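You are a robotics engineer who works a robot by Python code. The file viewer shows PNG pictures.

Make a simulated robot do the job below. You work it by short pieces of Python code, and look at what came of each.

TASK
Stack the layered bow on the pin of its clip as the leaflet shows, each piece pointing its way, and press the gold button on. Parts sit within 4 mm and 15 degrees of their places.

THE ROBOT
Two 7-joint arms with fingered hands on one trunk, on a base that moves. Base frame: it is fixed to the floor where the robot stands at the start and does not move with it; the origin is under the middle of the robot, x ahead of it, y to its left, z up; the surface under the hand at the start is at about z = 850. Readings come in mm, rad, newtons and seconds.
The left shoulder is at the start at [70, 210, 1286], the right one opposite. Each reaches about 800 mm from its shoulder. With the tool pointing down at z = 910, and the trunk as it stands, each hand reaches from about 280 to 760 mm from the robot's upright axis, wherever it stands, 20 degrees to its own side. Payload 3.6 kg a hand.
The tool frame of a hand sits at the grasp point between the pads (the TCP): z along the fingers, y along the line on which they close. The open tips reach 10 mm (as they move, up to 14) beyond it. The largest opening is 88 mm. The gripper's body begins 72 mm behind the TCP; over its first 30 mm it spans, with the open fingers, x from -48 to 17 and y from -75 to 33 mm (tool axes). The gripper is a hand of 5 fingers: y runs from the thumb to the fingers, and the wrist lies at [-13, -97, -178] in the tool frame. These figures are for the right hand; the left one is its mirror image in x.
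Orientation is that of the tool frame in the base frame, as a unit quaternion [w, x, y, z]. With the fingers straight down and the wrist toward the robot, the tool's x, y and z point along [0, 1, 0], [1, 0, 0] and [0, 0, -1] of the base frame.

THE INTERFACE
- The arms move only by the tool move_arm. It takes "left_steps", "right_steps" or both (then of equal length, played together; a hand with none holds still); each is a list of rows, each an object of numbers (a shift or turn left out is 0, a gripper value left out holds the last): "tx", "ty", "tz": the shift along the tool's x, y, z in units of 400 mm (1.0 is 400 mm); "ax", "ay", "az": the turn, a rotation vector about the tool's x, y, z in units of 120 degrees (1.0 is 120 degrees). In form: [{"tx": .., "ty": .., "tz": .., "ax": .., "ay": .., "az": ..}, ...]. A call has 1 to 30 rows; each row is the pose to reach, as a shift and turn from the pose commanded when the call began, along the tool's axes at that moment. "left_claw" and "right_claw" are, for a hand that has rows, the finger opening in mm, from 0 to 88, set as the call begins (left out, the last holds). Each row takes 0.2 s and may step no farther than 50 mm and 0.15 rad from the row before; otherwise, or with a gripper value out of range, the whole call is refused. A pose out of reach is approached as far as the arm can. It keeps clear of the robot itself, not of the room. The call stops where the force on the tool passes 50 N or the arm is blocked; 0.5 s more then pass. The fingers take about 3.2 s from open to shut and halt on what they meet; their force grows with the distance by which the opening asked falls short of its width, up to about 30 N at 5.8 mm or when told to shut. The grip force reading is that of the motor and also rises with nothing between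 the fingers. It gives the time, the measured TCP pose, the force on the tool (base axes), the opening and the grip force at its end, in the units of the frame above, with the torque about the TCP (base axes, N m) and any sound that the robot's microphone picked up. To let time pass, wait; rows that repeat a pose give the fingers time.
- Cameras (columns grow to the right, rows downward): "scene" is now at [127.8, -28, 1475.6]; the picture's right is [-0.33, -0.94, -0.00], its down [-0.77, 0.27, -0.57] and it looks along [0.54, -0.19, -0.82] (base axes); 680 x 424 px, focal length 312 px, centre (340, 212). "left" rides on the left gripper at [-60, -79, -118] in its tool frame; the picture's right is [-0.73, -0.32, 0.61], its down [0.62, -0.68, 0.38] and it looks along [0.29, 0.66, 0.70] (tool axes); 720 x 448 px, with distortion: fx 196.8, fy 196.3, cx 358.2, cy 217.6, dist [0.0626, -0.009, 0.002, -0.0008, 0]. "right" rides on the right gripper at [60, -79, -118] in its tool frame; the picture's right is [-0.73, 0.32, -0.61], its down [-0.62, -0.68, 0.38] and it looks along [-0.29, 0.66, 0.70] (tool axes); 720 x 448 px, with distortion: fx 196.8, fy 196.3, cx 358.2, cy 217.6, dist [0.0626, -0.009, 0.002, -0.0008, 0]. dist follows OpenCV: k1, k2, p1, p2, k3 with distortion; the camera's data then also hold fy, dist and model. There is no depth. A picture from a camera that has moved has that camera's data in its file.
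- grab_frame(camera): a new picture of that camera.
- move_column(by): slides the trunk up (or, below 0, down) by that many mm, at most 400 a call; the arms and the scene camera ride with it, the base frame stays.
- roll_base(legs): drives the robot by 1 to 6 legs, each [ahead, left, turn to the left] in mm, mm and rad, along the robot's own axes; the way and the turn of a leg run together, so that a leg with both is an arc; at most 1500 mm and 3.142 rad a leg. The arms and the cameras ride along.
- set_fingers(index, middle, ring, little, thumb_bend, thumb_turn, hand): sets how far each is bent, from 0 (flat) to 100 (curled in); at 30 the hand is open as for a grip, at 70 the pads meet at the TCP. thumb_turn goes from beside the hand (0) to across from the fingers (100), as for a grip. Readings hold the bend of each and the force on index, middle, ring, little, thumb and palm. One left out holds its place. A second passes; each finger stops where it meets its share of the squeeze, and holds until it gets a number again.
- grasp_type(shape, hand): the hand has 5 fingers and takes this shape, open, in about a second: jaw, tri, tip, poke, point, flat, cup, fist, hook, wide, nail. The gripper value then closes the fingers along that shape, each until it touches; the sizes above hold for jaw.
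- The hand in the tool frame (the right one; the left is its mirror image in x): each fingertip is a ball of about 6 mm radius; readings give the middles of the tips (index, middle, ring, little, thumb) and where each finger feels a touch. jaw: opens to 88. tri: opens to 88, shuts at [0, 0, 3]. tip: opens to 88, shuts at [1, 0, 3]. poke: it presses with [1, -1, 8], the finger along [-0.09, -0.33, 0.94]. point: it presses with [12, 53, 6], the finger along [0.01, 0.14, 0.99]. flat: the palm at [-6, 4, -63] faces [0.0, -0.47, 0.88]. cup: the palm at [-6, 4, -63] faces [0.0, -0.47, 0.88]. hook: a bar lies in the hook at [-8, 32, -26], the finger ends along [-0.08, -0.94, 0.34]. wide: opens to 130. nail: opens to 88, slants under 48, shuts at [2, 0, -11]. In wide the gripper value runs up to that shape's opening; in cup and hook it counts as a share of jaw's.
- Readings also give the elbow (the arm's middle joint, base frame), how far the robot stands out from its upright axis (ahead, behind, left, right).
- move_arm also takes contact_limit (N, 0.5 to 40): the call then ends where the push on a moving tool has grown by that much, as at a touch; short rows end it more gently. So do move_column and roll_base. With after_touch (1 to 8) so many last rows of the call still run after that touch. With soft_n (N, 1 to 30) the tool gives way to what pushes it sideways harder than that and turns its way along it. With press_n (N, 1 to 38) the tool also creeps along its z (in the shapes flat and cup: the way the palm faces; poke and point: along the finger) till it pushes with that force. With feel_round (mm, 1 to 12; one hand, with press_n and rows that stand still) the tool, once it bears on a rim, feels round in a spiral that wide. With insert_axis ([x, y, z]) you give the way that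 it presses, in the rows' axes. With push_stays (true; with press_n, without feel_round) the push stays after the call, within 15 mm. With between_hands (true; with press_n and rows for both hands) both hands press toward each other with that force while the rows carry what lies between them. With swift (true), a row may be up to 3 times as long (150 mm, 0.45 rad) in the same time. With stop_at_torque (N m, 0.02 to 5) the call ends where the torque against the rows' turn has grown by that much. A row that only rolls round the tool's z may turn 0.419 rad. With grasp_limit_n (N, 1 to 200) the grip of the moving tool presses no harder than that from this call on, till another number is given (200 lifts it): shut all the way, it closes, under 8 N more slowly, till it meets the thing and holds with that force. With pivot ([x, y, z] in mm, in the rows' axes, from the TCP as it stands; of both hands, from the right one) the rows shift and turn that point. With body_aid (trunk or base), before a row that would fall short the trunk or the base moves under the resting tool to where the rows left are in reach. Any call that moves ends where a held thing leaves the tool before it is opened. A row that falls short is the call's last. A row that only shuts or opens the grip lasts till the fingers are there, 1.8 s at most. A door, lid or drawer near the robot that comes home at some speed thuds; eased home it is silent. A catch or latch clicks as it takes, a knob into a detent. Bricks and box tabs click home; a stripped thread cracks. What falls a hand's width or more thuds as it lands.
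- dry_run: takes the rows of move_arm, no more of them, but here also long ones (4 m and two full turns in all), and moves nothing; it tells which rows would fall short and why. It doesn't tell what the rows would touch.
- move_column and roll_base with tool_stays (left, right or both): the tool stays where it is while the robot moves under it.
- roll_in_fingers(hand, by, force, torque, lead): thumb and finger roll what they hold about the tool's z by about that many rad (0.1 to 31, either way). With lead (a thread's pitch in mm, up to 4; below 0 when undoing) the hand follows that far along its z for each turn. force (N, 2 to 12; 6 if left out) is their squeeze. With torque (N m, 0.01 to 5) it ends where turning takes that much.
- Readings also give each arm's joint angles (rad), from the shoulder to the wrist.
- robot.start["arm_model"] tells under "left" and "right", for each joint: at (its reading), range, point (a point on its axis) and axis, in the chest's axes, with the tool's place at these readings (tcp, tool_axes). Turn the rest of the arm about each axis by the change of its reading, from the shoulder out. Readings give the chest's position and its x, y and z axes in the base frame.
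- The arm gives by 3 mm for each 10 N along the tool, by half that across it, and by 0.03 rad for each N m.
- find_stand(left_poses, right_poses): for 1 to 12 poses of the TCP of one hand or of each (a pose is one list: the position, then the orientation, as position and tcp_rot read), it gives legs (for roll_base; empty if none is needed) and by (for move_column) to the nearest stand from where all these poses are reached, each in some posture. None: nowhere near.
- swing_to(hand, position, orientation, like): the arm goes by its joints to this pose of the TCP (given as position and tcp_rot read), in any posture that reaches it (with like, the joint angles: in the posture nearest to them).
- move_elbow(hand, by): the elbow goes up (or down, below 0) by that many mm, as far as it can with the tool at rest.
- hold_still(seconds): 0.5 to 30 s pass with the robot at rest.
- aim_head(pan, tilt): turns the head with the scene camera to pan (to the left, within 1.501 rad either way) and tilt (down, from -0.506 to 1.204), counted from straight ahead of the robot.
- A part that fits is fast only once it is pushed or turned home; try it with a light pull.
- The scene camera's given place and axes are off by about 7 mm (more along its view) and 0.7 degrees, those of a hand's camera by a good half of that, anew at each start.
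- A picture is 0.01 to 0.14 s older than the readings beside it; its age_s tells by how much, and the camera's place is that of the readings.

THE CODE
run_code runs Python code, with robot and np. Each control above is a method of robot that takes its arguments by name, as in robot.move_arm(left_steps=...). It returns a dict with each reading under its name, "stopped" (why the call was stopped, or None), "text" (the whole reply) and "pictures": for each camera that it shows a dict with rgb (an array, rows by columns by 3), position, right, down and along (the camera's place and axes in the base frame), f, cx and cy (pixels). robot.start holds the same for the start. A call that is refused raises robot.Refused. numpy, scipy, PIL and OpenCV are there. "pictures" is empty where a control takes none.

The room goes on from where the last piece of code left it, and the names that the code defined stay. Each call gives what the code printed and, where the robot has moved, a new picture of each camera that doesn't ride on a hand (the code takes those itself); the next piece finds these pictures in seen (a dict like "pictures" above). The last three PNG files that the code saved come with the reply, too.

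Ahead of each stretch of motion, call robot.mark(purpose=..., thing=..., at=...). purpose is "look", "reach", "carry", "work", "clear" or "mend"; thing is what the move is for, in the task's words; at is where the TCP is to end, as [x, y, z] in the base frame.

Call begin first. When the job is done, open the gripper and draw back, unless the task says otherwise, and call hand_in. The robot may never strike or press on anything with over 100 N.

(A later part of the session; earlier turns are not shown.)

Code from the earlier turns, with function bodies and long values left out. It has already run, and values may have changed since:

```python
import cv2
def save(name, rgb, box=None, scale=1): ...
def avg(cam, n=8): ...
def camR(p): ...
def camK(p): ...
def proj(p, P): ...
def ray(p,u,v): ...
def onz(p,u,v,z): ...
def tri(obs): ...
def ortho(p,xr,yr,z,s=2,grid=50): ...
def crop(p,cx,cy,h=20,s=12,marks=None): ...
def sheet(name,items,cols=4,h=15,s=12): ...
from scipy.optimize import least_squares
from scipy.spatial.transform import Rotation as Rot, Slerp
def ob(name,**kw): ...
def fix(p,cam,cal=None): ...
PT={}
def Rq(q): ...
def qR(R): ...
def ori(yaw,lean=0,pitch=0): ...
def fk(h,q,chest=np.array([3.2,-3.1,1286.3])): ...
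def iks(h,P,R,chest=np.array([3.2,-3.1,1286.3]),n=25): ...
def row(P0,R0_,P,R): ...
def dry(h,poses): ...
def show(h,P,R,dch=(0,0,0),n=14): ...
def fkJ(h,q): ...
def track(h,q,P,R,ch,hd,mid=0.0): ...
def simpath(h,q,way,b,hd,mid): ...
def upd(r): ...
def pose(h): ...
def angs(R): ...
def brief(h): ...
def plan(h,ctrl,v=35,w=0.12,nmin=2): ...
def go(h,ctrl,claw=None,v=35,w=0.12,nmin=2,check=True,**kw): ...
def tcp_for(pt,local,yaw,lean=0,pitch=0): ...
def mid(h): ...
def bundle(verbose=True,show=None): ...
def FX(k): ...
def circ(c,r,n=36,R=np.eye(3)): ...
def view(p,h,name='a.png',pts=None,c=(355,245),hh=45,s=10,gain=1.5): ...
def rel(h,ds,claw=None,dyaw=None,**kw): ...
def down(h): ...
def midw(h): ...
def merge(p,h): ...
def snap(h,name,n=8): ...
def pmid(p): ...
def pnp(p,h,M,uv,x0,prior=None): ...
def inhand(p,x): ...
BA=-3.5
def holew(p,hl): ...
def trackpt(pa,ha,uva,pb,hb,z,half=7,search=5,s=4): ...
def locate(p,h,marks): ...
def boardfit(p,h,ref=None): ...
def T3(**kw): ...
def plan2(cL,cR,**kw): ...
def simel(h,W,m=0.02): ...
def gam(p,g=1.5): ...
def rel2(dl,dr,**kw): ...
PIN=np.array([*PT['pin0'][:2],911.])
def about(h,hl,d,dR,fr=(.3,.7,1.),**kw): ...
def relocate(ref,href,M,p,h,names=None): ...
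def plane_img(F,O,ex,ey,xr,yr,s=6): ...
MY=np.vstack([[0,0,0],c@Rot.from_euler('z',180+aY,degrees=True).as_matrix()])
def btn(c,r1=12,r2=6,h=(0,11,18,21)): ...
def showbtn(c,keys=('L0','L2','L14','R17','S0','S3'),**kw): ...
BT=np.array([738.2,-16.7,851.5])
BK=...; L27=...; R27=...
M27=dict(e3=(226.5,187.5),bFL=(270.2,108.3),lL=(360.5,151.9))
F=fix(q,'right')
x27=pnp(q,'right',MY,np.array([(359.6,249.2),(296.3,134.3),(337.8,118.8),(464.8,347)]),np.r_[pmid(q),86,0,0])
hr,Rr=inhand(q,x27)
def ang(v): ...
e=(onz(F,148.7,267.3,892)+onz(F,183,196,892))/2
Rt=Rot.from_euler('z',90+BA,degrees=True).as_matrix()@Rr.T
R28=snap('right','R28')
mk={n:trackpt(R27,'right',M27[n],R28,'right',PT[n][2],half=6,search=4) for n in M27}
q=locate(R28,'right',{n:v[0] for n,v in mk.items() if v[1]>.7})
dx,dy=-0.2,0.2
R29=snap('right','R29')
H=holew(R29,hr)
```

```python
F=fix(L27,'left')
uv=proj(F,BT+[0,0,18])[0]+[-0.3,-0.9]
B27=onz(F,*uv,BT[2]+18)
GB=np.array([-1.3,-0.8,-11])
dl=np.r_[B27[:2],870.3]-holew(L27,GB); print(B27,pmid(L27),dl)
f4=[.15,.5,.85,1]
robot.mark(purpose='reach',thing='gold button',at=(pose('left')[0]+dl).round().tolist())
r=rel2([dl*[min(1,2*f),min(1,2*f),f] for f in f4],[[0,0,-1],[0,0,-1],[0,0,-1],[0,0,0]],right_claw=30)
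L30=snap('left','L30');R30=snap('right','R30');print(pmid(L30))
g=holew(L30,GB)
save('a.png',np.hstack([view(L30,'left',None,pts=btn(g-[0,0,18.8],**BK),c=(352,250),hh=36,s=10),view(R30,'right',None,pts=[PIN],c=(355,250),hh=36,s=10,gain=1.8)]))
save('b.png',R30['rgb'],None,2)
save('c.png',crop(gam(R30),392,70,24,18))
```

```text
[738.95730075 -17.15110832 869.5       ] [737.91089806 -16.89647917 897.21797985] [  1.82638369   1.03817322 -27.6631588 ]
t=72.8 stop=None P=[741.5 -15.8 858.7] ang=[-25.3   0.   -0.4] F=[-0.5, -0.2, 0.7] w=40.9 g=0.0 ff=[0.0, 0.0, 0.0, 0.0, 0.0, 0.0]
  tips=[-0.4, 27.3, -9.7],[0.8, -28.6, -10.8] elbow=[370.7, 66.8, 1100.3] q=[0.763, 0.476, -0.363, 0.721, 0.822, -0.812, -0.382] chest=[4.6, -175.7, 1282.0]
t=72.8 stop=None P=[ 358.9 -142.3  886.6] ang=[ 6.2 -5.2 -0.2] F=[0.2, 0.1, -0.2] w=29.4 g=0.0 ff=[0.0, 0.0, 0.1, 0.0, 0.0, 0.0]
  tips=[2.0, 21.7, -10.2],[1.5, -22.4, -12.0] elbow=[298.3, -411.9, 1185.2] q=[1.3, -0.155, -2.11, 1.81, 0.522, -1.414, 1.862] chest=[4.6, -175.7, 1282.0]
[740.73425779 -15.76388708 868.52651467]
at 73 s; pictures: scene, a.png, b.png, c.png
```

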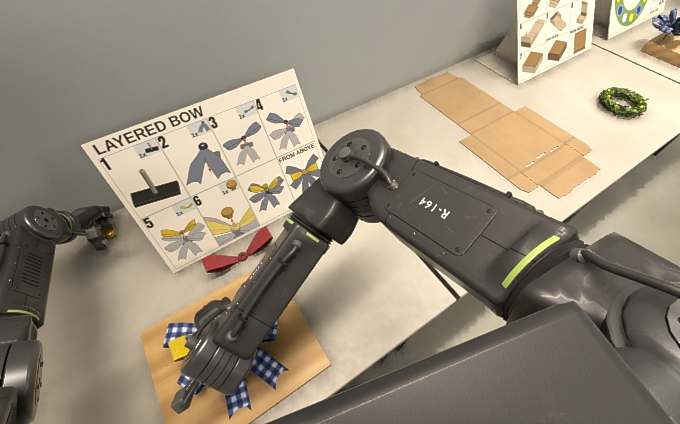

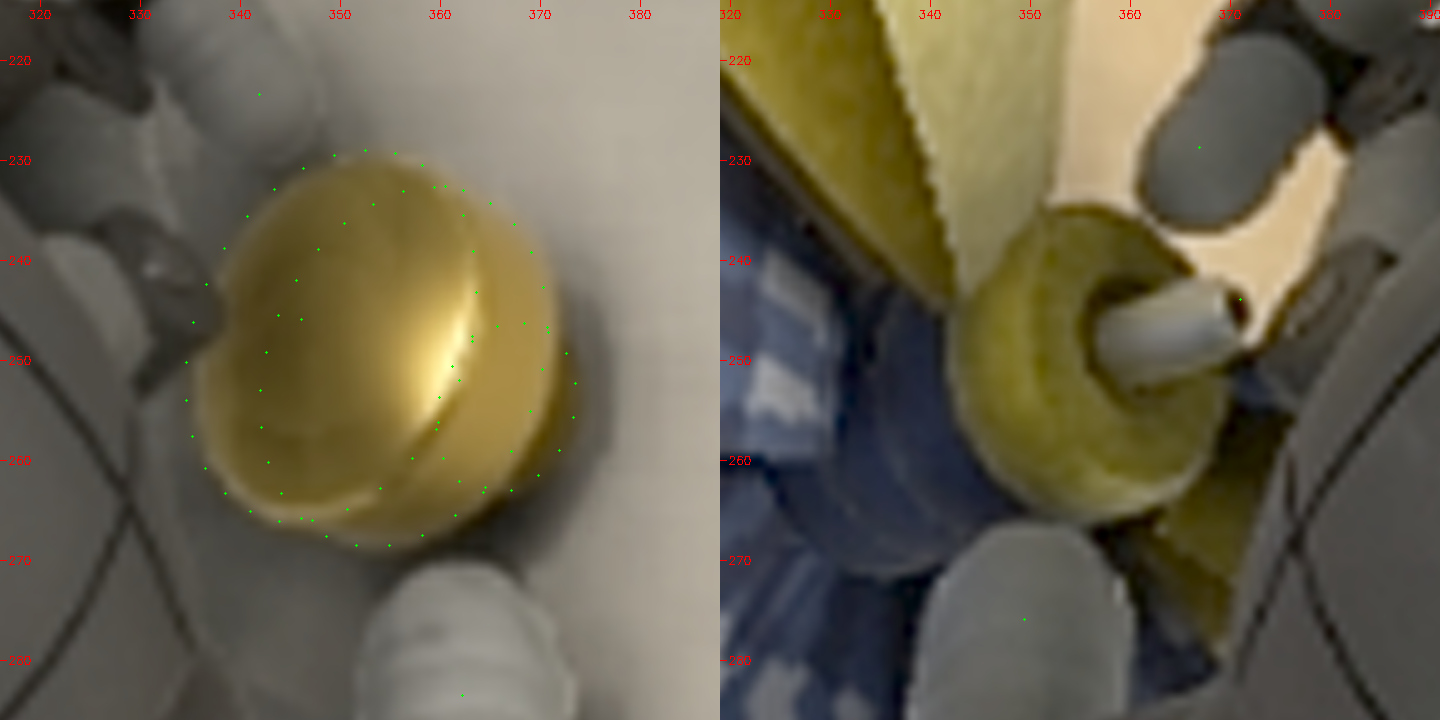

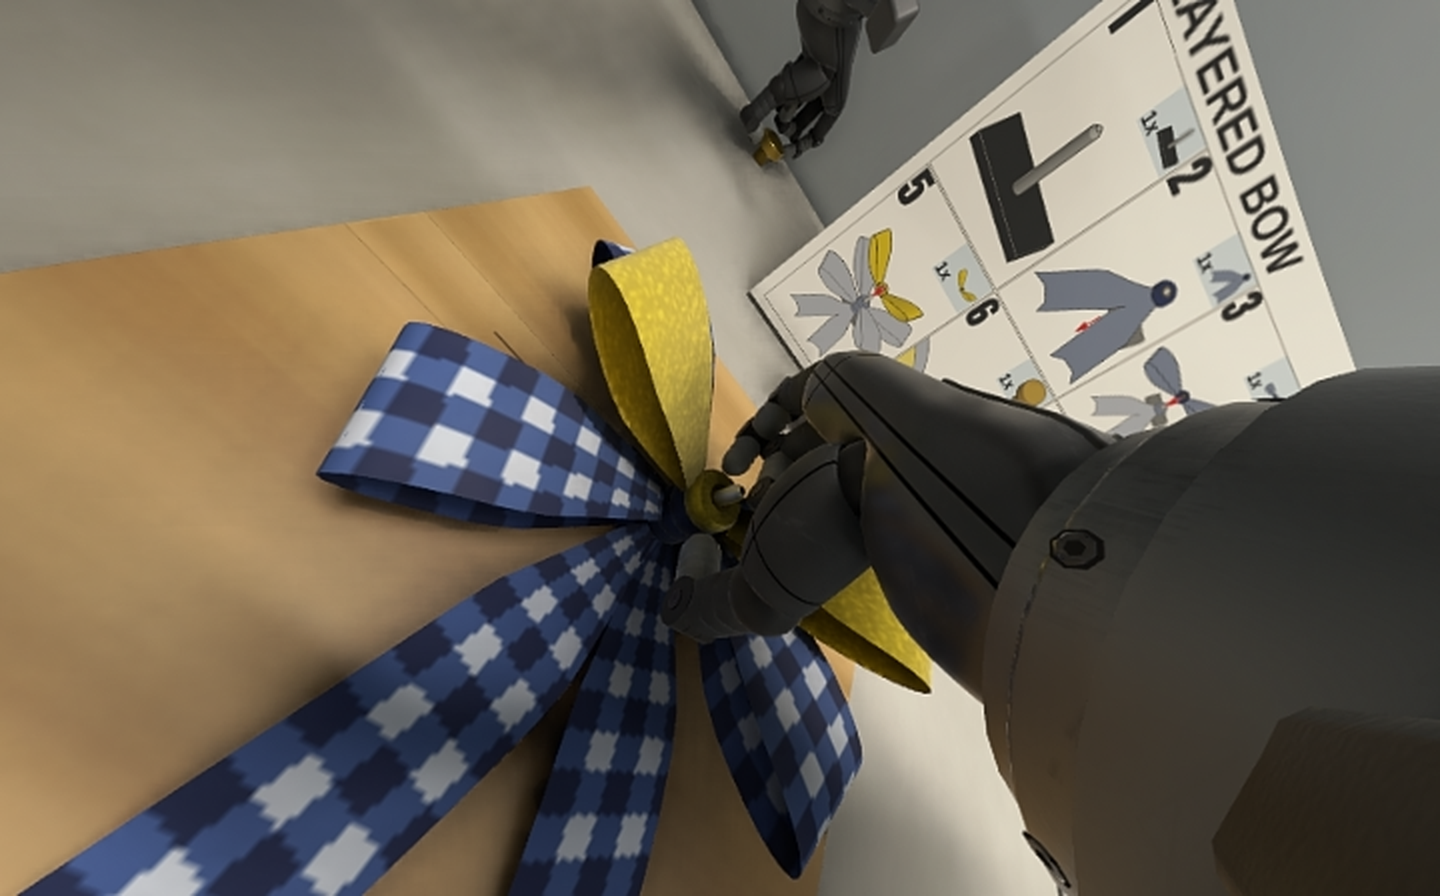

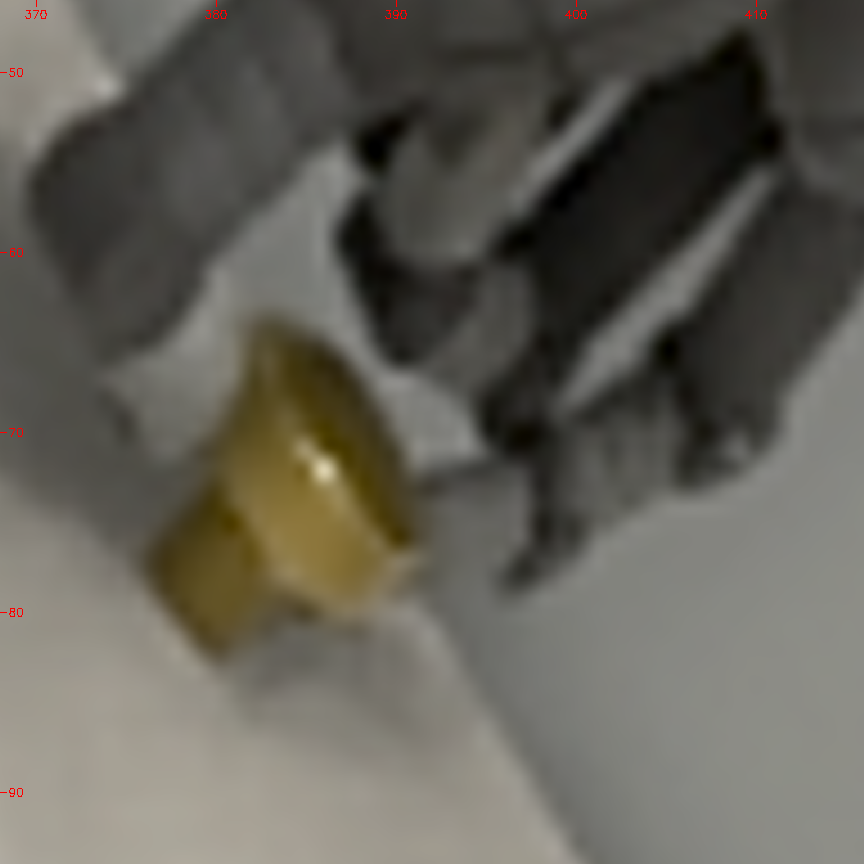

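```python
r=rel('left',[[0,0,0]]*2,claw=0,grasp_limit_n=7.5)
L31=snap('left','L31');R31=snap('right','R31');print(pmid(L31))
g=pmid(L31)
save('a.png',np.hstack([view(L31,'left',None,pts=btn(g-[0,0,18.5],**BK),c=(352,250),hh=30,s=12),crop(gam(R31),386,68,20,18)]))
```

```text
t=74.9 stop=None P=[741.4 -15.8 858.5] ang=[-25.2   0.1  -0.3] F=[0.4, 0.4, -0.6] w=21.5 g=7.4 ff=[8.8, 0.1, 0.0, 0.0, 8.7, 0.0]
  tips=[-1.6, 15.6, -9.9],[-1.4, -18.7, -10.4] elbow=[370.7, 66.8, 1100.3] q=[0.761, 0.476, -0.363, 0.721, 0.822, -0.812, -0.38] chest=[4.6, -175.6, 1282.0]
  >> ["left joints allow a turn about the tool's z of: [0.175, -1.222]"]
[739.09757041 -16.80274891 868.19306432]
at 75 s; pictures: scene, a.png
```

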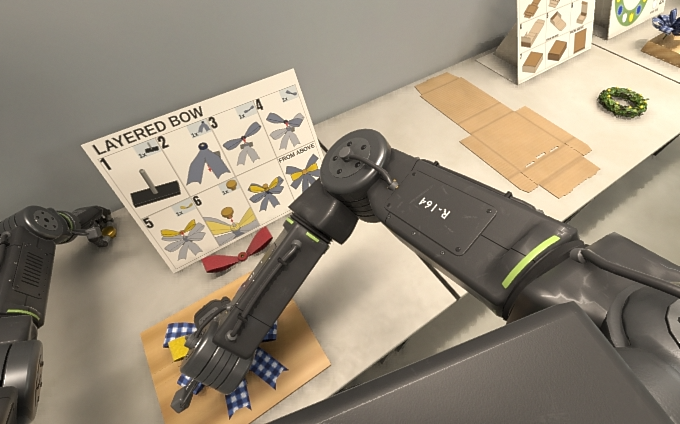

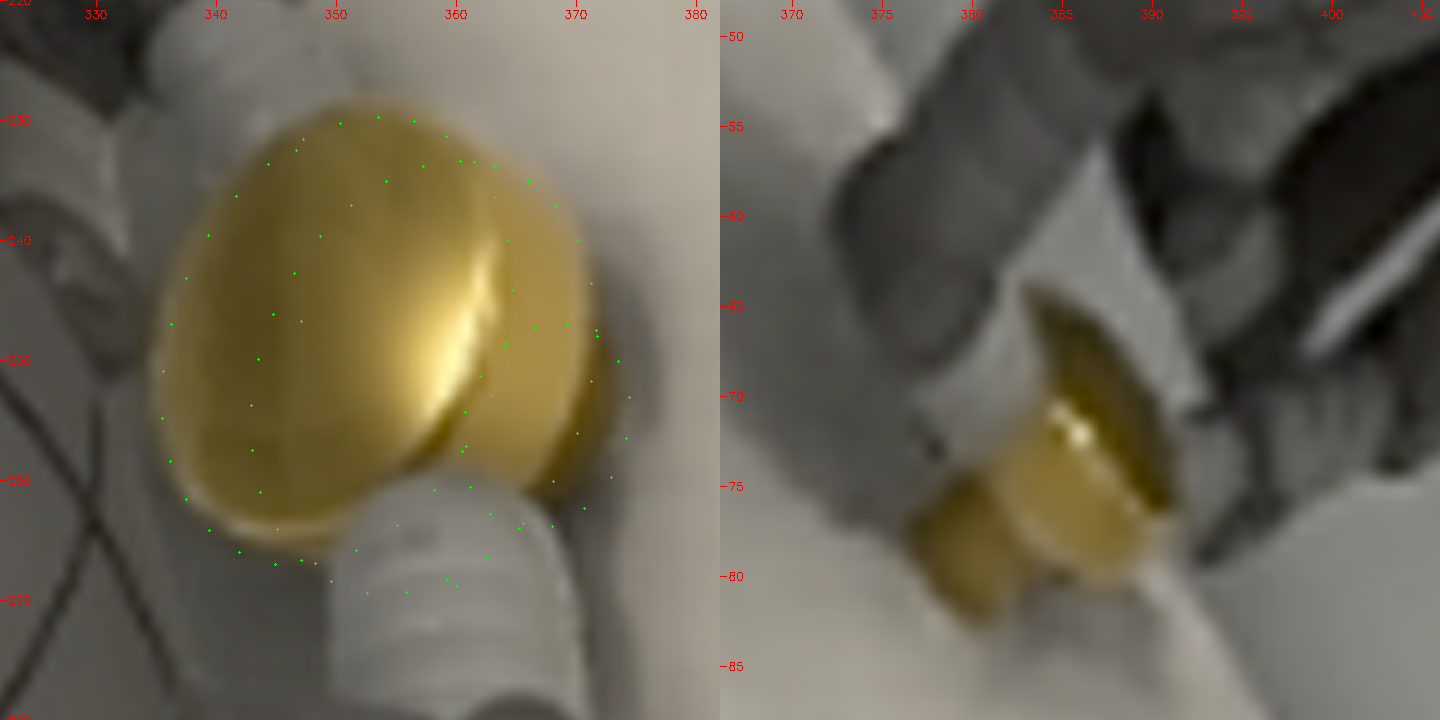

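```python
P0,R0_=pose('right');a=angs(R0_)
cR=[[*(P0+[0,0,72]),*a],[*(P0+[0,-80,80]),25,-2,0],[360,-315,915,40,0,0]]
P1,R1_=pose('left');b=angs(R1_)
SB=np.array([-1.3,-0.8,7.8])   # stem's mouth in the tool frame
yP=-42
Pt=tcp_for([*PIN[:2],921],SB,yP,0)
cL=[[*(P1+[0,0,60]),*b],[560,10,945,-32,0,0],[440,-110,945,yP,0,0],[*Pt,yP,0,0]]
(rl,WL),_=plan2(cL,cR,v=32,w=0.11)
rr,WR=plan('right',cR,v=24,w=0.09); rr=rr+[rr[-1]]*(len(rl)-len(rr))
d=robot.dry_run(left_steps=rl,right_steps=rr);print(len(rl),len(WR),d['text'])
simel('left',WL);simel('right',WR)
print(WL[:,:3].round().tolist());print(WR[:,:4].round().tolist())
print('leaflet',min(np.linalg.norm((w_[:3]+ori(*w_[3:])@[-20,55,-30])[:2]-[610,-108]) for w_ in WL))
```

```text
17 12 every row is in reach
left fingertips at the last pose, as now bent (base frame): [[371.0, -152.0, 938.0], [363.0, -132.0, 975.0], [370.0, -120.0, 980.0], [377.0, -112.0, 985.0], [345.0, -128.0, 939.0]]
right fingertips at the last pose, as now bent (base frame): [[377.0, -301.0, 927.0], [363.0, -322.0, 957.0], [370.0, -335.0, 964.0], [376.0, -343.0, 969.0], [344.0, -329.0, 928.0]]
[(372, 72, 1100, 0), (364, 87, 1096, 0), (347, 113, 1089, 0), (327, 139, 1084, 0), (307, 163, 1083, 0), (286, 186, 1084, 0), (267, 205, 1089, 0), (251, 219, 1094, 0), (239, 228, 1096, 0), (231, 231, 1095, 0), (228, 227, 1090, 0), (225, 223, 1083, 0), (219, 218, 1075, 0), (212, 212, 1067, 0), (201, 207, 1058, 0), (193, 203, 1053, 0), (189, 202, 1051, 0)] [-0.12  0.78 -0.54  2.48  0.27 -1.28  0.51]
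[(301, -412, 1193, 0), (306, -412, 1211, 0), (310, -420, 1233, 0), (310, -440, 1252, 0), (305, -470, 1267, 0), (295, -501, 1273, 0), (283, -530, 1275, 0), (269, -555, 1275, 0), (254, -577, 1273, 0), (240, -595, 1272, 0), (231, -605, 1270, 0), (226, -610, 1268, 0)] [ 1.59  0.55 -2.3   2.12  0.38 -0.58  1.27]
[[741.0, -16.0, 869.0], [734.0, -15.0, 888.0], [714.0, -12.0, 910.0], [686.0, -8.0, 924.0], [657.0, -4.0, 931.0], [626.0, -1.0, 935.0], [596.0, -2.0, 939.0], [566.0, -9.0, 942.0], [538.0, -21.0, 944.0], [513.0, -39.0, 945.0], [490.0, -60.0, 945.0], [467.0, -80.0, 944.0], [442.0, -98.0, 942.0], [416.0, -114.0, 938.0], [388.0, -127.0, 934.0], [370.0, -135.0, 931.0], [360.0, -138.0, 929.0]]
[[359.0, -142.0, 895.0, 6.0], [359.0, -144.0, 911.0, 6.0], [359.0, -149.0, 934.0, 8.0], [359.0, -161.0, 954.0, 11.0], [359.0, -182.0, 963.0, 16.0], [359.0, -205.0, 961.0, 21.0], [359.0, -228.0, 955.0, 25.0], [360.0, -251.0, 947.0, 29.0], [360.0, -273.0, 937.0, 33.0], [360.0, -294.0, 926.0, 37.0], [360.0, -308.0, 919.0, 39.0], [360.0, -315.0, 915.0, 40.0]]
leaflet 53.48697838286323
at 75 s; pictures: scene
```

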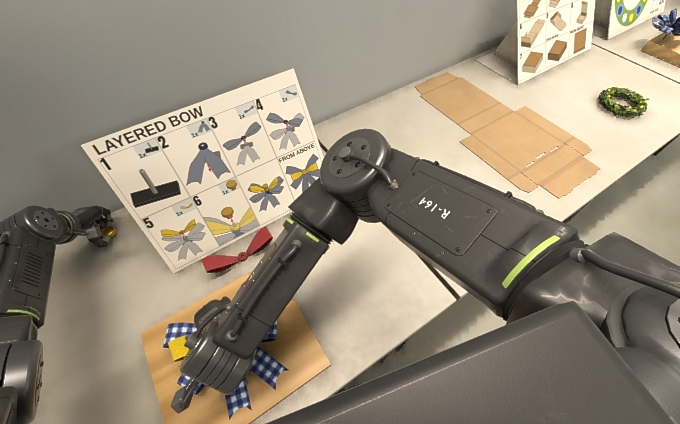

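```python
cL=[[*(P1+[0,0,60]),*b],[560,0,938,-23,0,0],[440,-112,940,-27,0,0],[*Pt,yP,0,0]]
rl,WL=plan('left',cL,v=32,w=0.11)
rr,WR=plan('right',cR,v=24,w=0.09); rr=rr+[rr[-1]]*(len(rl)-len(rr))
d=robot.dry_run(left_steps=rl,right_steps=rr);print(len(rl),d['text'][:120]);simel('left',WL)
if 'every row is in reach' in d['text']:
    robot.mark(purpose='carry',thing='gold button',at=Pt.round().tolist())
    r=upd(robot.move_arm(left_steps=rl,right_steps=rr)); brief('left');brief('right')
    L32=snap('left','L32');R32=snap('right','R32');S32=snap('scene','S32')
    m=holew(L32,SB);print(m)
    c=proj(fix(R32,'right'),PIN+[0,0,8])[0].round().astype(int)
    save('a.png',np.hstack([view(L32,'left',None,pts=np.vstack([btn(m,**BK),PIN]),c=(362,252),hh=36,s=10),view(R32,'right',None,pts=np.vstack([btn(m,**BK),PIN]),c=c,hh=36,s=10)]))
    save('b.png',L32['rgb'],None,2);save('c.png',R32['rgb'],None,2)
```

```text
17 every row is in reach
left fingertips at the last pose, as now bent (base frame): [[371.0, -152.0, 938.0], [363.0, -132.
[(372, 72, 1100, 0), (364, 87, 1096, 0), (347, 112, 1088, 0), (326, 137, 1082, 0), (305, 159, 1078, 0), (285, 179, 1078, 0), (266, 196, 1079, 0), (250, 208, 1081, 0), (237, 215, 1081, 0), (229, 216, 1078, 0), (225, 212, 1072, 0), (220, 207, 1066, 0), (215, 204, 1061, 0), (210, 203, 1058, 0), (203, 204, 1056, 0), (200, 206, 1057, 0), (198, 207, 1058, 0)] [-0.09  0.81 -0.58  2.48  0.27 -1.27  0.56]
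t=79.8 stop=None P=[ 360.8 -139.9  930.4] ang=[-41.7  -0.3  -0. ] F=[0.9, -0.7, -0.4] w=21.0 g=7.9 ff=[8.7, 0.1, 0.1, 0.0, 8.7, 0.0]
  tips=[-1.6, 15.6, -9.9],[-1.4, -18.7, -10.4] elbow=[193.5, 201.5, 1056.8] q=[-0.11, 0.791, -0.553, 2.478, 0.276, -1.274, 0.532] chest=[3.2, -176.8, 1282.7]
t=79.8 stop=None P=[ 361.1 -314.3  917.4] ang=[39.9 -0.2  0.2] F=[-0.2, -0.1, 0.2] w=29.4 g=0.0 ff=[0.0, 0.1, 0.1, 0.0, 0.0, 0.0]
  tips=[2.0, 21.7, -10.2],[1.5, -22.4, -12.0] elbow=[227.9, -611.0, 1267.9] q=[1.583, 0.545, -2.274, 2.121, 0.417, -0.604, 1.244] chest=[3.2, -176.8, 1282.7]
[ 359.31143137 -141.16735724  921.88181346]
at 80 s; pictures: scene, a.png, b.png, c.png
```

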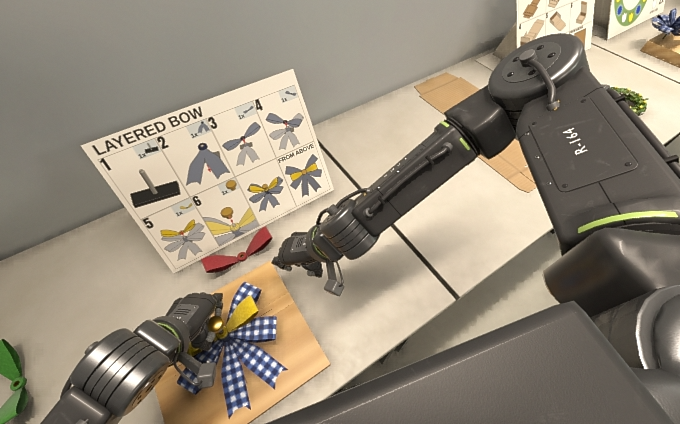

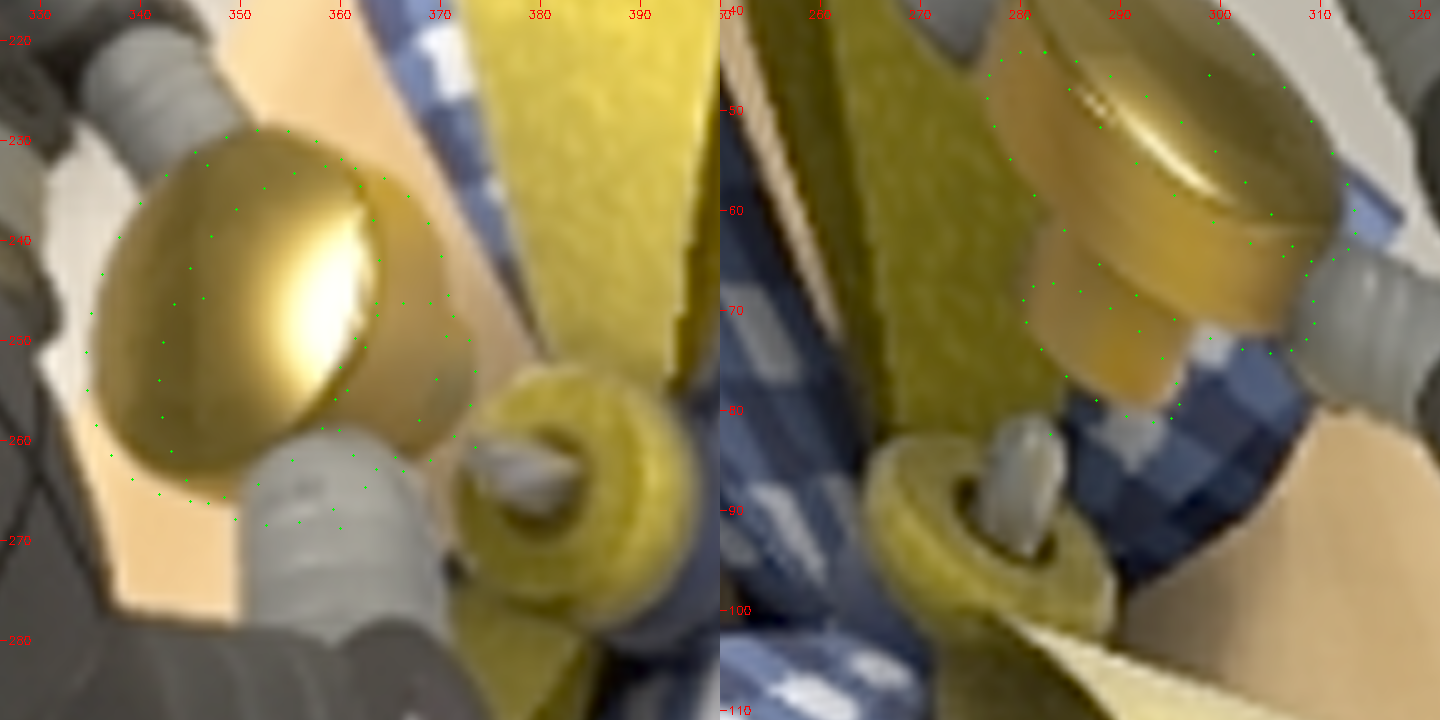

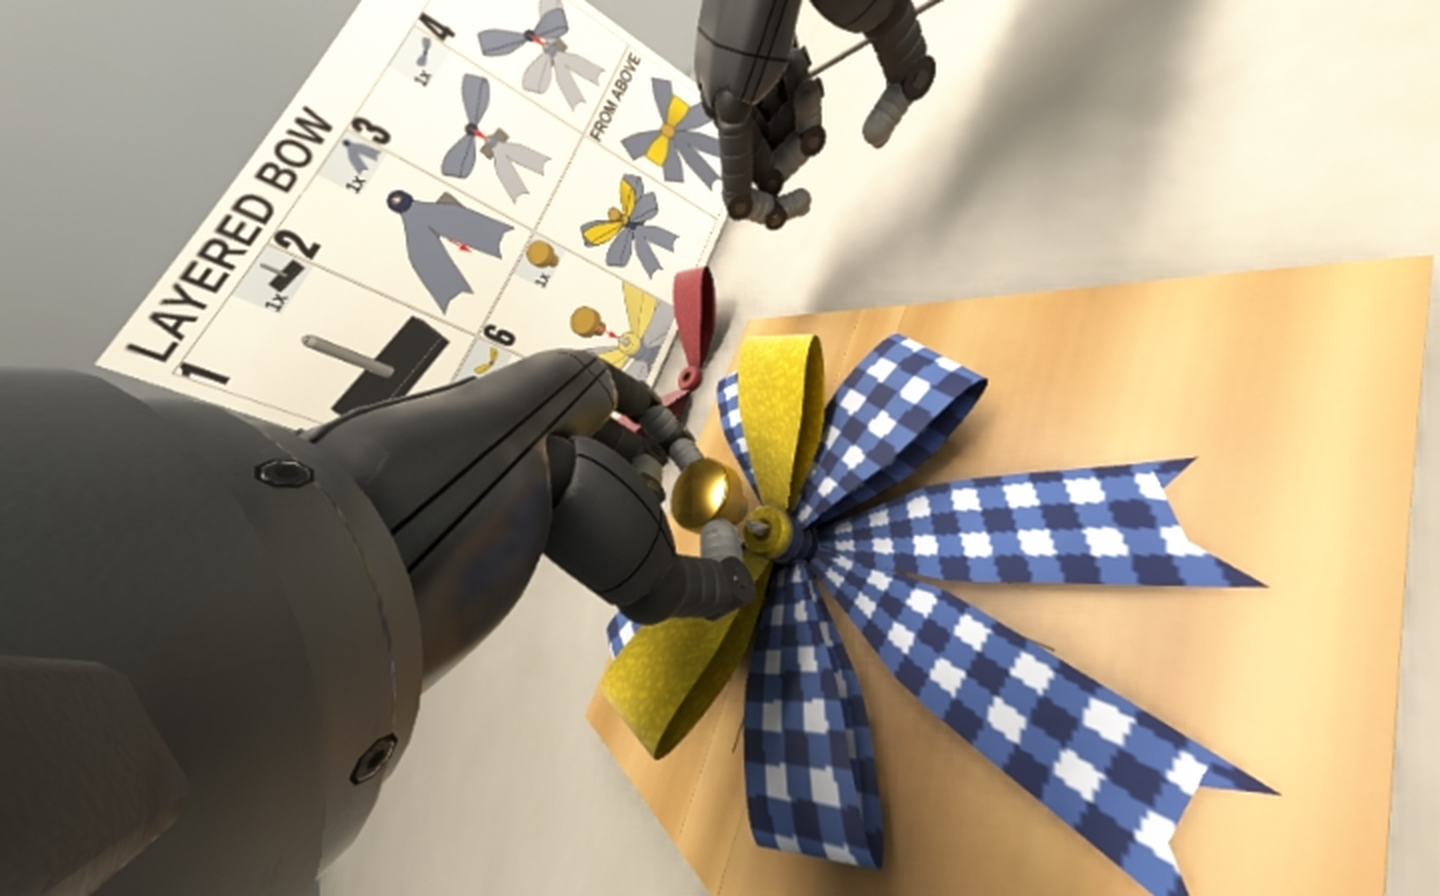

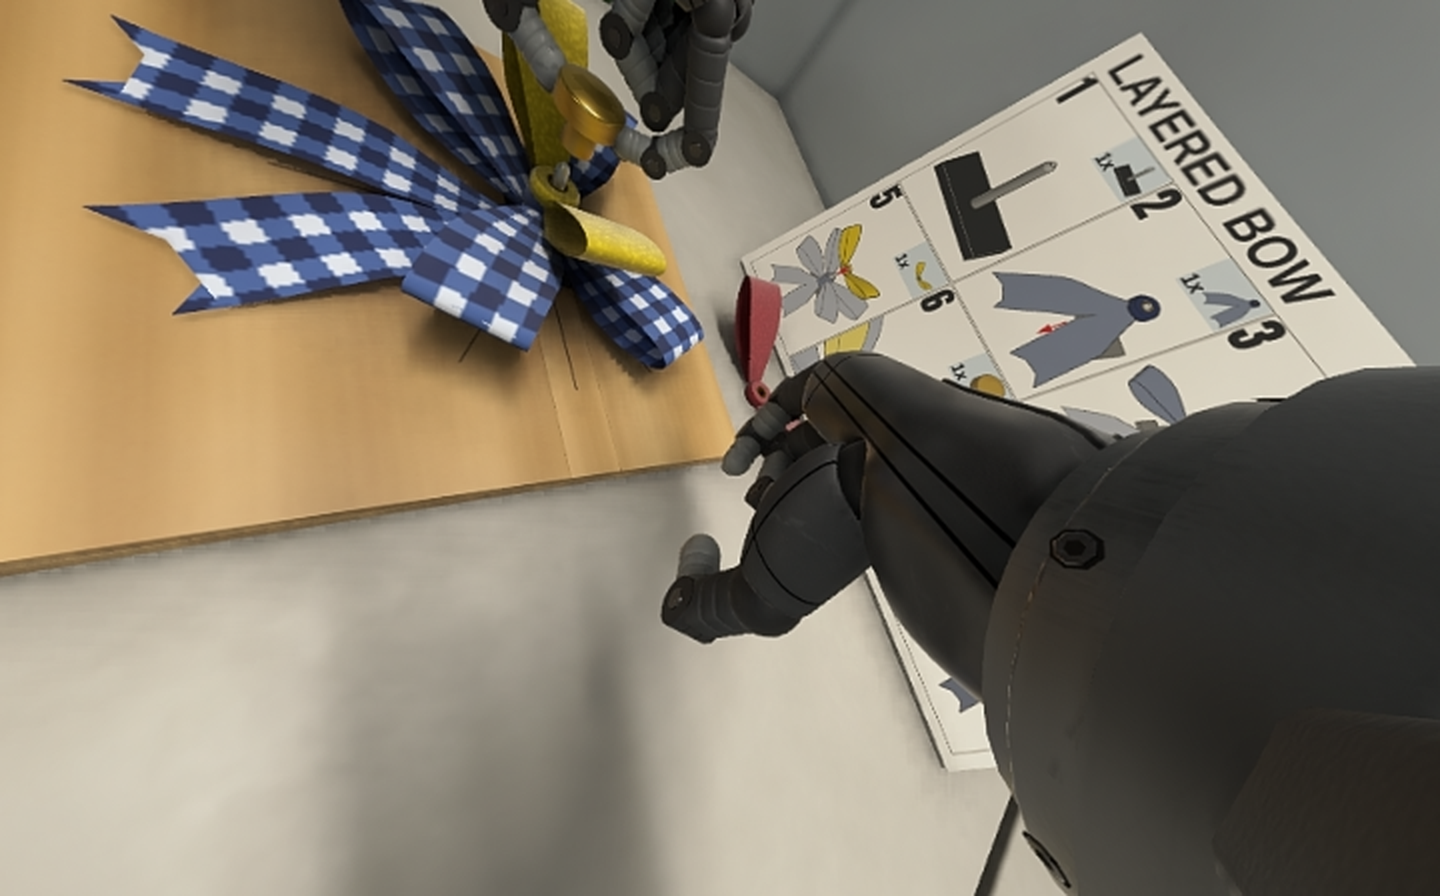

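```python
def gridcrop(p,cx,cy,h,s,marks=None,g=1.3):
    im=crop(gam(p,g),cx,cy,h,s,marks)
    for u in range(int(np.ceil((cx-h)/5))*5,cx+h,5):
        for v in range(int(np.ceil((cy-h)/5))*5,cy+h,5): cv2.circle(im,(int((u-cx+h)*s),int((v-cy+h)*s)),2 if u%10==0 and v%10==0 else 1,(255,0,0),-1)
    return im
save('a.png',gridcrop(L32,360,250,30,20))
save('b.png',gridcrop(R32,290,65,35,20))
```

```text
at 80 s; pictures: a.png, b.png
```

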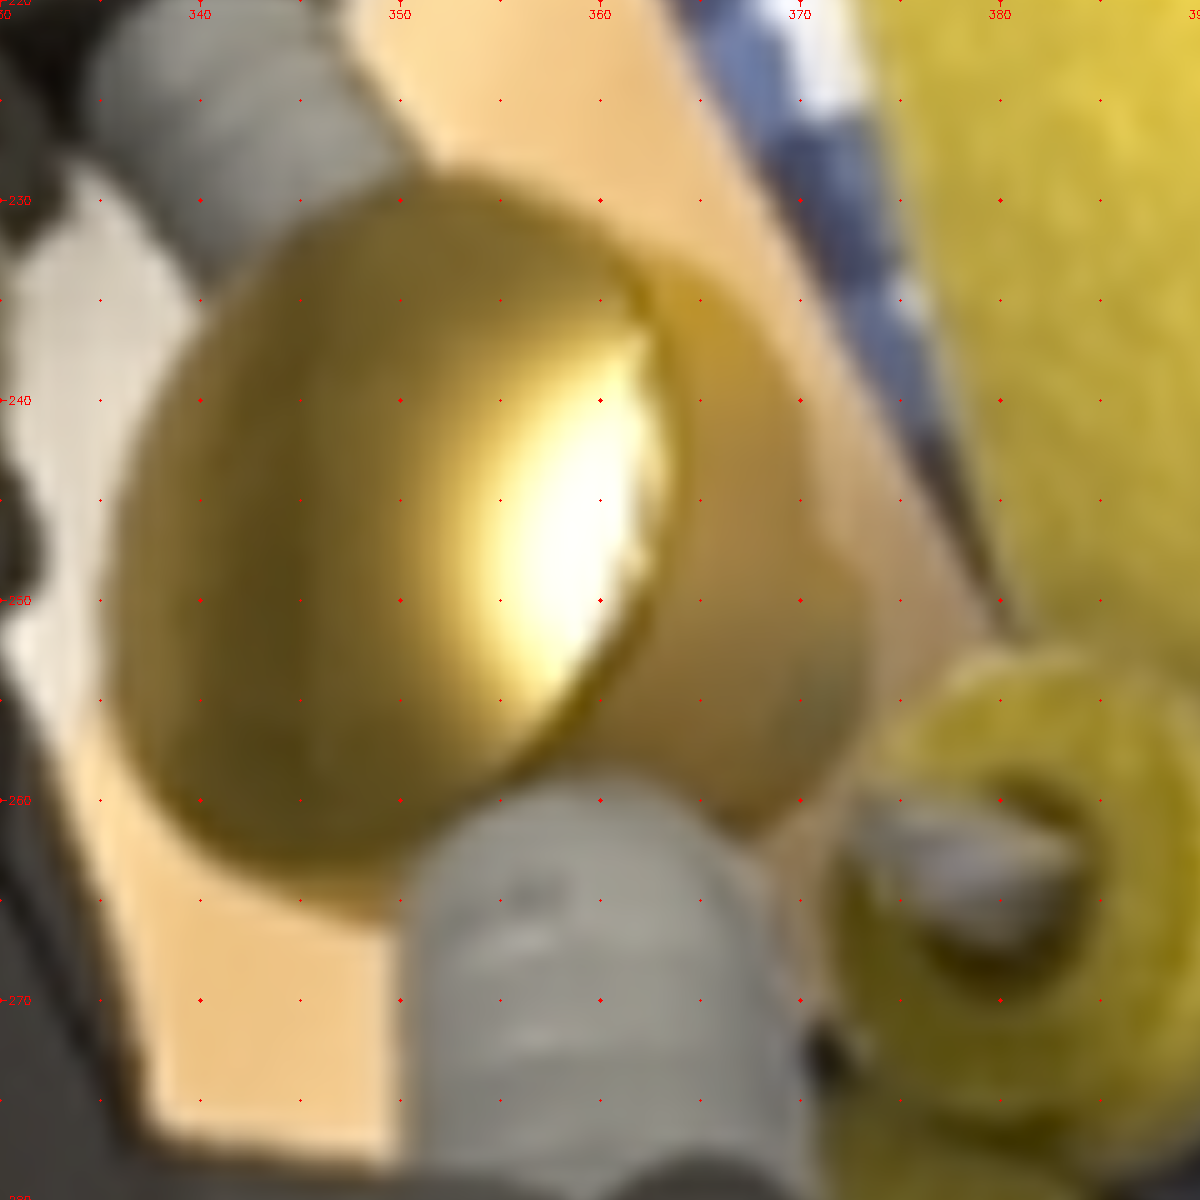

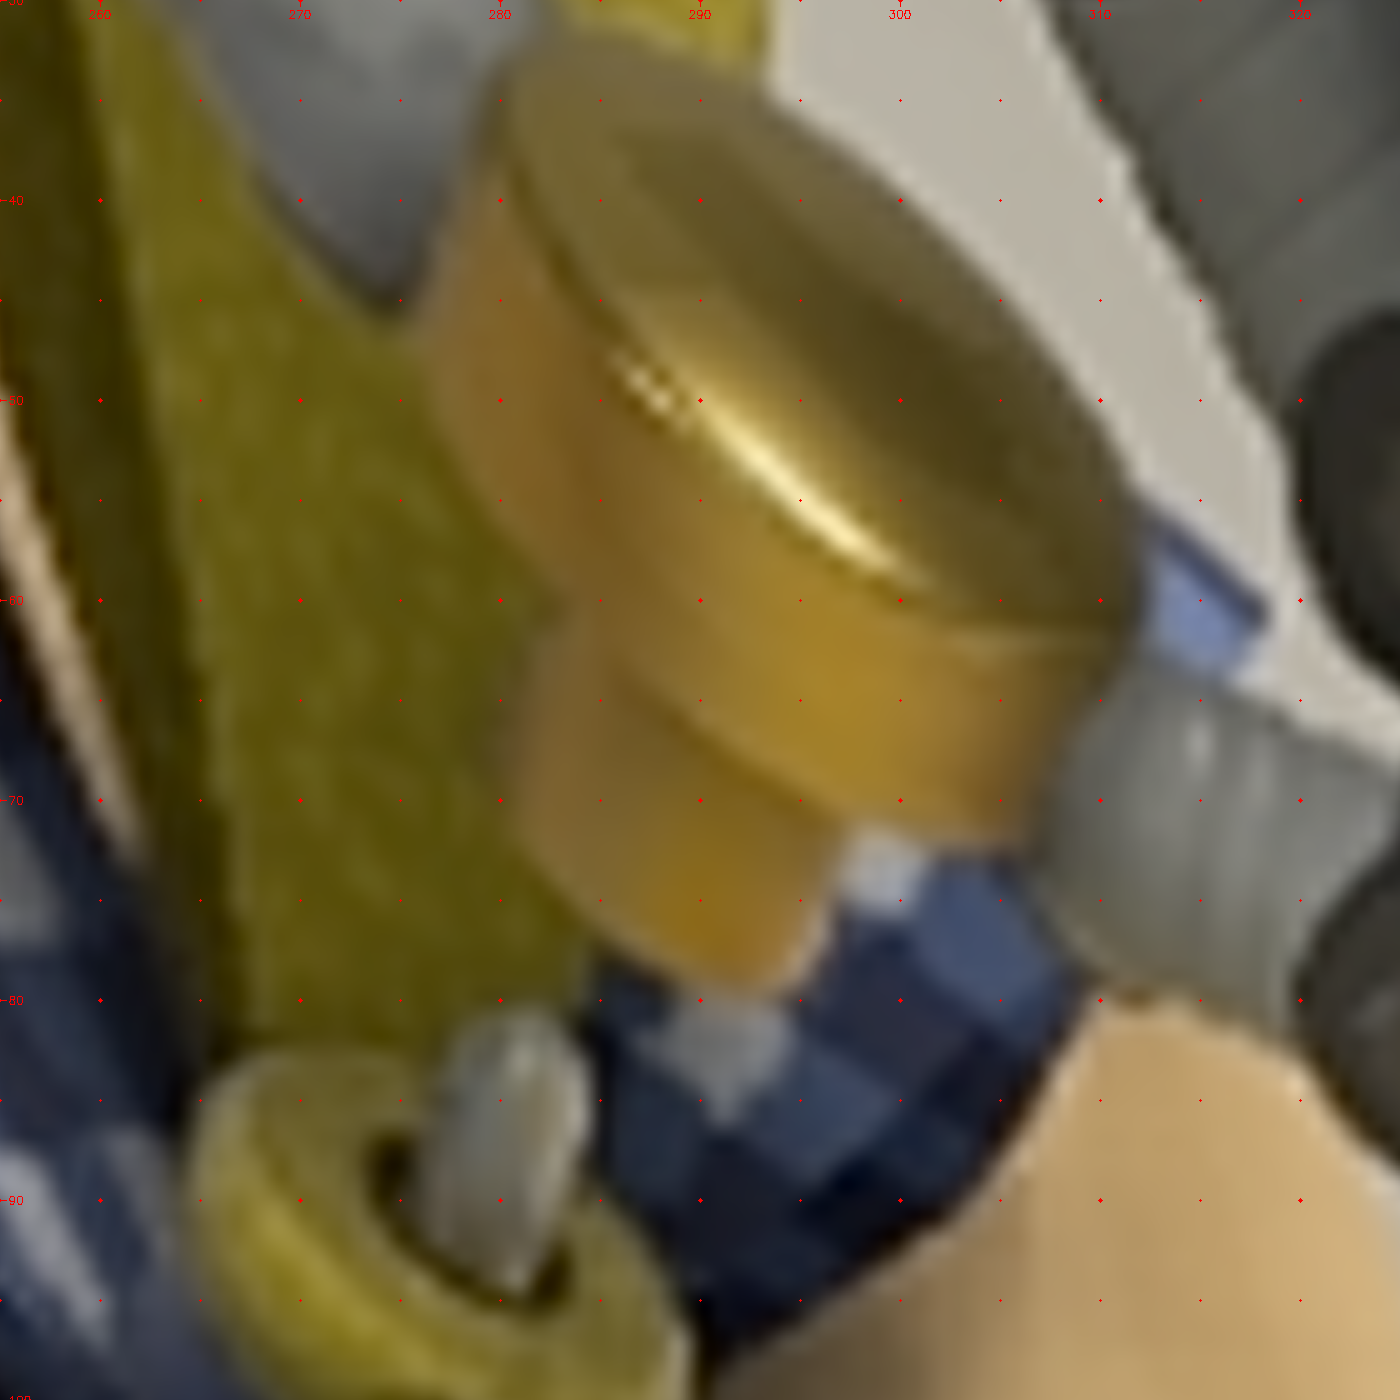

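```python
zl=lambda pts:np.array(pts)/20+[330,220]; zr=lambda pts:np.array(pts)/20+[255,30]
FL=fix(L32,'left');FR=fix(R32,'right')
pa,res=tri([(FL,373.5,261.25),(FR,281.75,81.5)]);print('tip',pa,res)
pb,res=tri([(FL,380.5,264.25),(FR,278.8,91.3)]);print('at hub',pb,res)
offL=np.mean([proj(FL,pa)[0]-[373.5,261.25],proj(FL,pb)[0]-[380.5,264.25]],0);offR=np.mean([proj(FR,pa)[0]-[281.75,81.5],proj(FR,pb)[0]-[278.8,91.3]],0)
EDG=[(FL,'top',offL+zl([(105,620),(130,450),(200,320),(320,205),(450,165),(580,210),(660,330),(683,460),(655,610),(570,735),(400,860),(290,875),(170,810)])),
(FL,'bot',offL+zl([(700,265),(780,355),(812,480),(370,930)])),(FL,'stem',offL+zl([(860,590),(868,690),(830,775),(760,840)])),
(FR,'top',offR+zr([(505,100),(570,35),(700,60),(1150,570),(1100,630),(980,630),(850,580),(700,460),(570,295),(515,180)])),
(FR,'bot',offR+zr([(418,360),(460,480),(555,595),(700,730),(850,820),(980,852)])),(FR,'stem',offR+zr([(492,770),(520,860),(600,935),(690,985),(770,990)]))]
def rings(x):
    R=Rot.from_rotvec(np.radians([x[3],x[4],0])).as_matrix();a=R[:,2]
    return dict(stem=circ(x[:3],x[5],180,R),bot=circ(x[:3]+a*x[7],x[6],180,R),top=circ(x[:3]+a*x[8],x[6],180,R))
def sdist(C,pts):
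    out=[]
    for p in pts:
        i=np.linalg.norm(C-p,axis=1).argmin();t=C[(i+1)%len(C)]-C[i-1];t/=np.linalg.norm(t);d=p-C[i];out.append(t[0]*d[1]-t[1]*d[0])
    return out
f=lambda x:np.concatenate([sdist(proj(F,rings(x)[k]),pts) for F,k,pts in EDG])
s=least_squares(f,np.r_[m,0,0,7,14,14,22.5],diff_step=None);xb=s.x;print(xb.round(2),np.std(s.fun).round(2),(np.sqrt(np.diag(np.linalg.inv(s.jac.T@s.jac)))*.3).round(2))
print('offset',(pa+pb)[:2]/2-xb[:2],'gap',xb[2]-pa[2],'to seat',xb[2]-pb[2],'tips',pmid(L32))
```

```text
tip [ 357.88797837 -138.32971185  911.28263855] [array([0.3, 0.1]), array([ 0.3, -0.1])]
at hub [ 358.24338536 -138.26517927  900.25511816] [array([-0., -0.]), array([-0.,  0.])]
[ 358.2  -141.45  922.74    1.3    -1.33    6.6    13.3    14.32   23.35] 0.31 [0.15 0.13 0.28 0.35 0.39 0.21 0.06 0.31 0.29]
offset [-0.12958905  3.15034855] gap 11.461697908791507 to seat 22.489218296126637 tips [ 358.66859815 -140.75823877  939.83242313]
at 80 s; pictures: none, as the robot has not moved
```

```python
sb=L32['R'].T@(xb[:3]-L32['P']);Rb=L32['R'].T@Rot.from_rotvec(np.radians([xb[3],xb[4],0])).as_matrix();print(sb)
r=about('left',sb,[-0.15,2.9,-9],np.radians([-0.9,0.9,0]))
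L33=snap('left','L33');R33=snap('right','R33')
def match(pa_,pb_,c,h,guess=(0,0),search=8,s=6):
    A=cv2.getRectSubPix(cv2.resize(pa_['rgb'],None,fx=s,fy=s,interpolation=cv2.INTER_CUBIC),(2*h*s,2*h*s),(c[0]*s,c[1]*s))
    B=cv2.getRectSubPix(cv2.resize(pb_['rgb'],None,fx=s,fy=s,interpolation=cv2.INTER_CUBIC),(2*(h+search)*s,2*(h+search)*s),((c[0]+guess[0])*s,(c[1]+guess[1])*s))
    cc=cv2.matchTemplate(B,A,cv2.TM_CCOEFF_NORMED);i,j=np.unravel_index(cc.argmax(),cc.shape)
    return np.array([j/s-search+guess[0],i/s-search+guess[1]]).round(2),round(float(cc.max()),2)
mb=match(R32,R33,(295,55),14,(-5,8));mh=match(R32,R33,(274,100),8);lb=match(L32,L33,(350,246),13);lh=match(L32,L33,(388,266),8,(-5,-5))
print(mb,mh,lb,lh)
# the shift d of the button against the bow that explains both pictures
hc=xb[:3]+[0,0,16];hub=onz(FL,388,266,899)
dRot=Rot.from_rotvec(np.radians([-0.9,0.9,0])).as_matrix()
def f(d):
    a=proj(FR,xb[:3]+d+dRot@(hc-xb[:3]))[0]-proj(FR,hc)[0]-(mb[0]-mh[0])
    b=proj(FL,xb[:3]+dRot.T@(hub-xb[:3]-d))[0]-proj(FL,hub)[0]-(lh[0]-lb[0]);return np.r_[a,b]
s=least_squares(f,np.zeros(3));m33=xb[:3]+s.x;print(s.x.round(2),s.fun.round(2),'offset',(pa+pb)[:2]/2-m33[:2],'gap',m33[2]-pa[2])
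save('a.png',np.hstack([gridcrop(L33,362,252,30,12),gridcrop(R33,288,72,30,12)]))
```

```text
[-2.25658073 -1.44522023  6.94148438]
t=80.8 stop=None P=[ 361.7 -138.   921.1] ang=[-41.8  -1.3  -0.1] F=[0.3, -0.7, -0.2] w=21.0 g=7.1 ff=[8.6, 0.0, 0.0, 0.1, 8.7, 0.1]
  tips=[-1.6, 15.6, -9.9],[-1.4, -18.7, -10.4] elbow=[185.9, 210.4, 1059.9] q=[-0.14, 0.81, -0.539, 2.45, 0.29, -1.21, 0.532] chest=[3.1, -176.7, 1282.7]
(array([-4.17,  8.17]), 0.88) (array([0., 0.]), 0.99) (array([0., 0.]), 1.0) (array([-4.  , -6.17]), 0.96)
[ 0.97  3.52 -9.91] [ 0.1  -0.02 -0.08 -0.04] offset [-1.09964561 -0.37043022] gap 1.5537238205009771
at 81 s; pictures: scene, a.png
```

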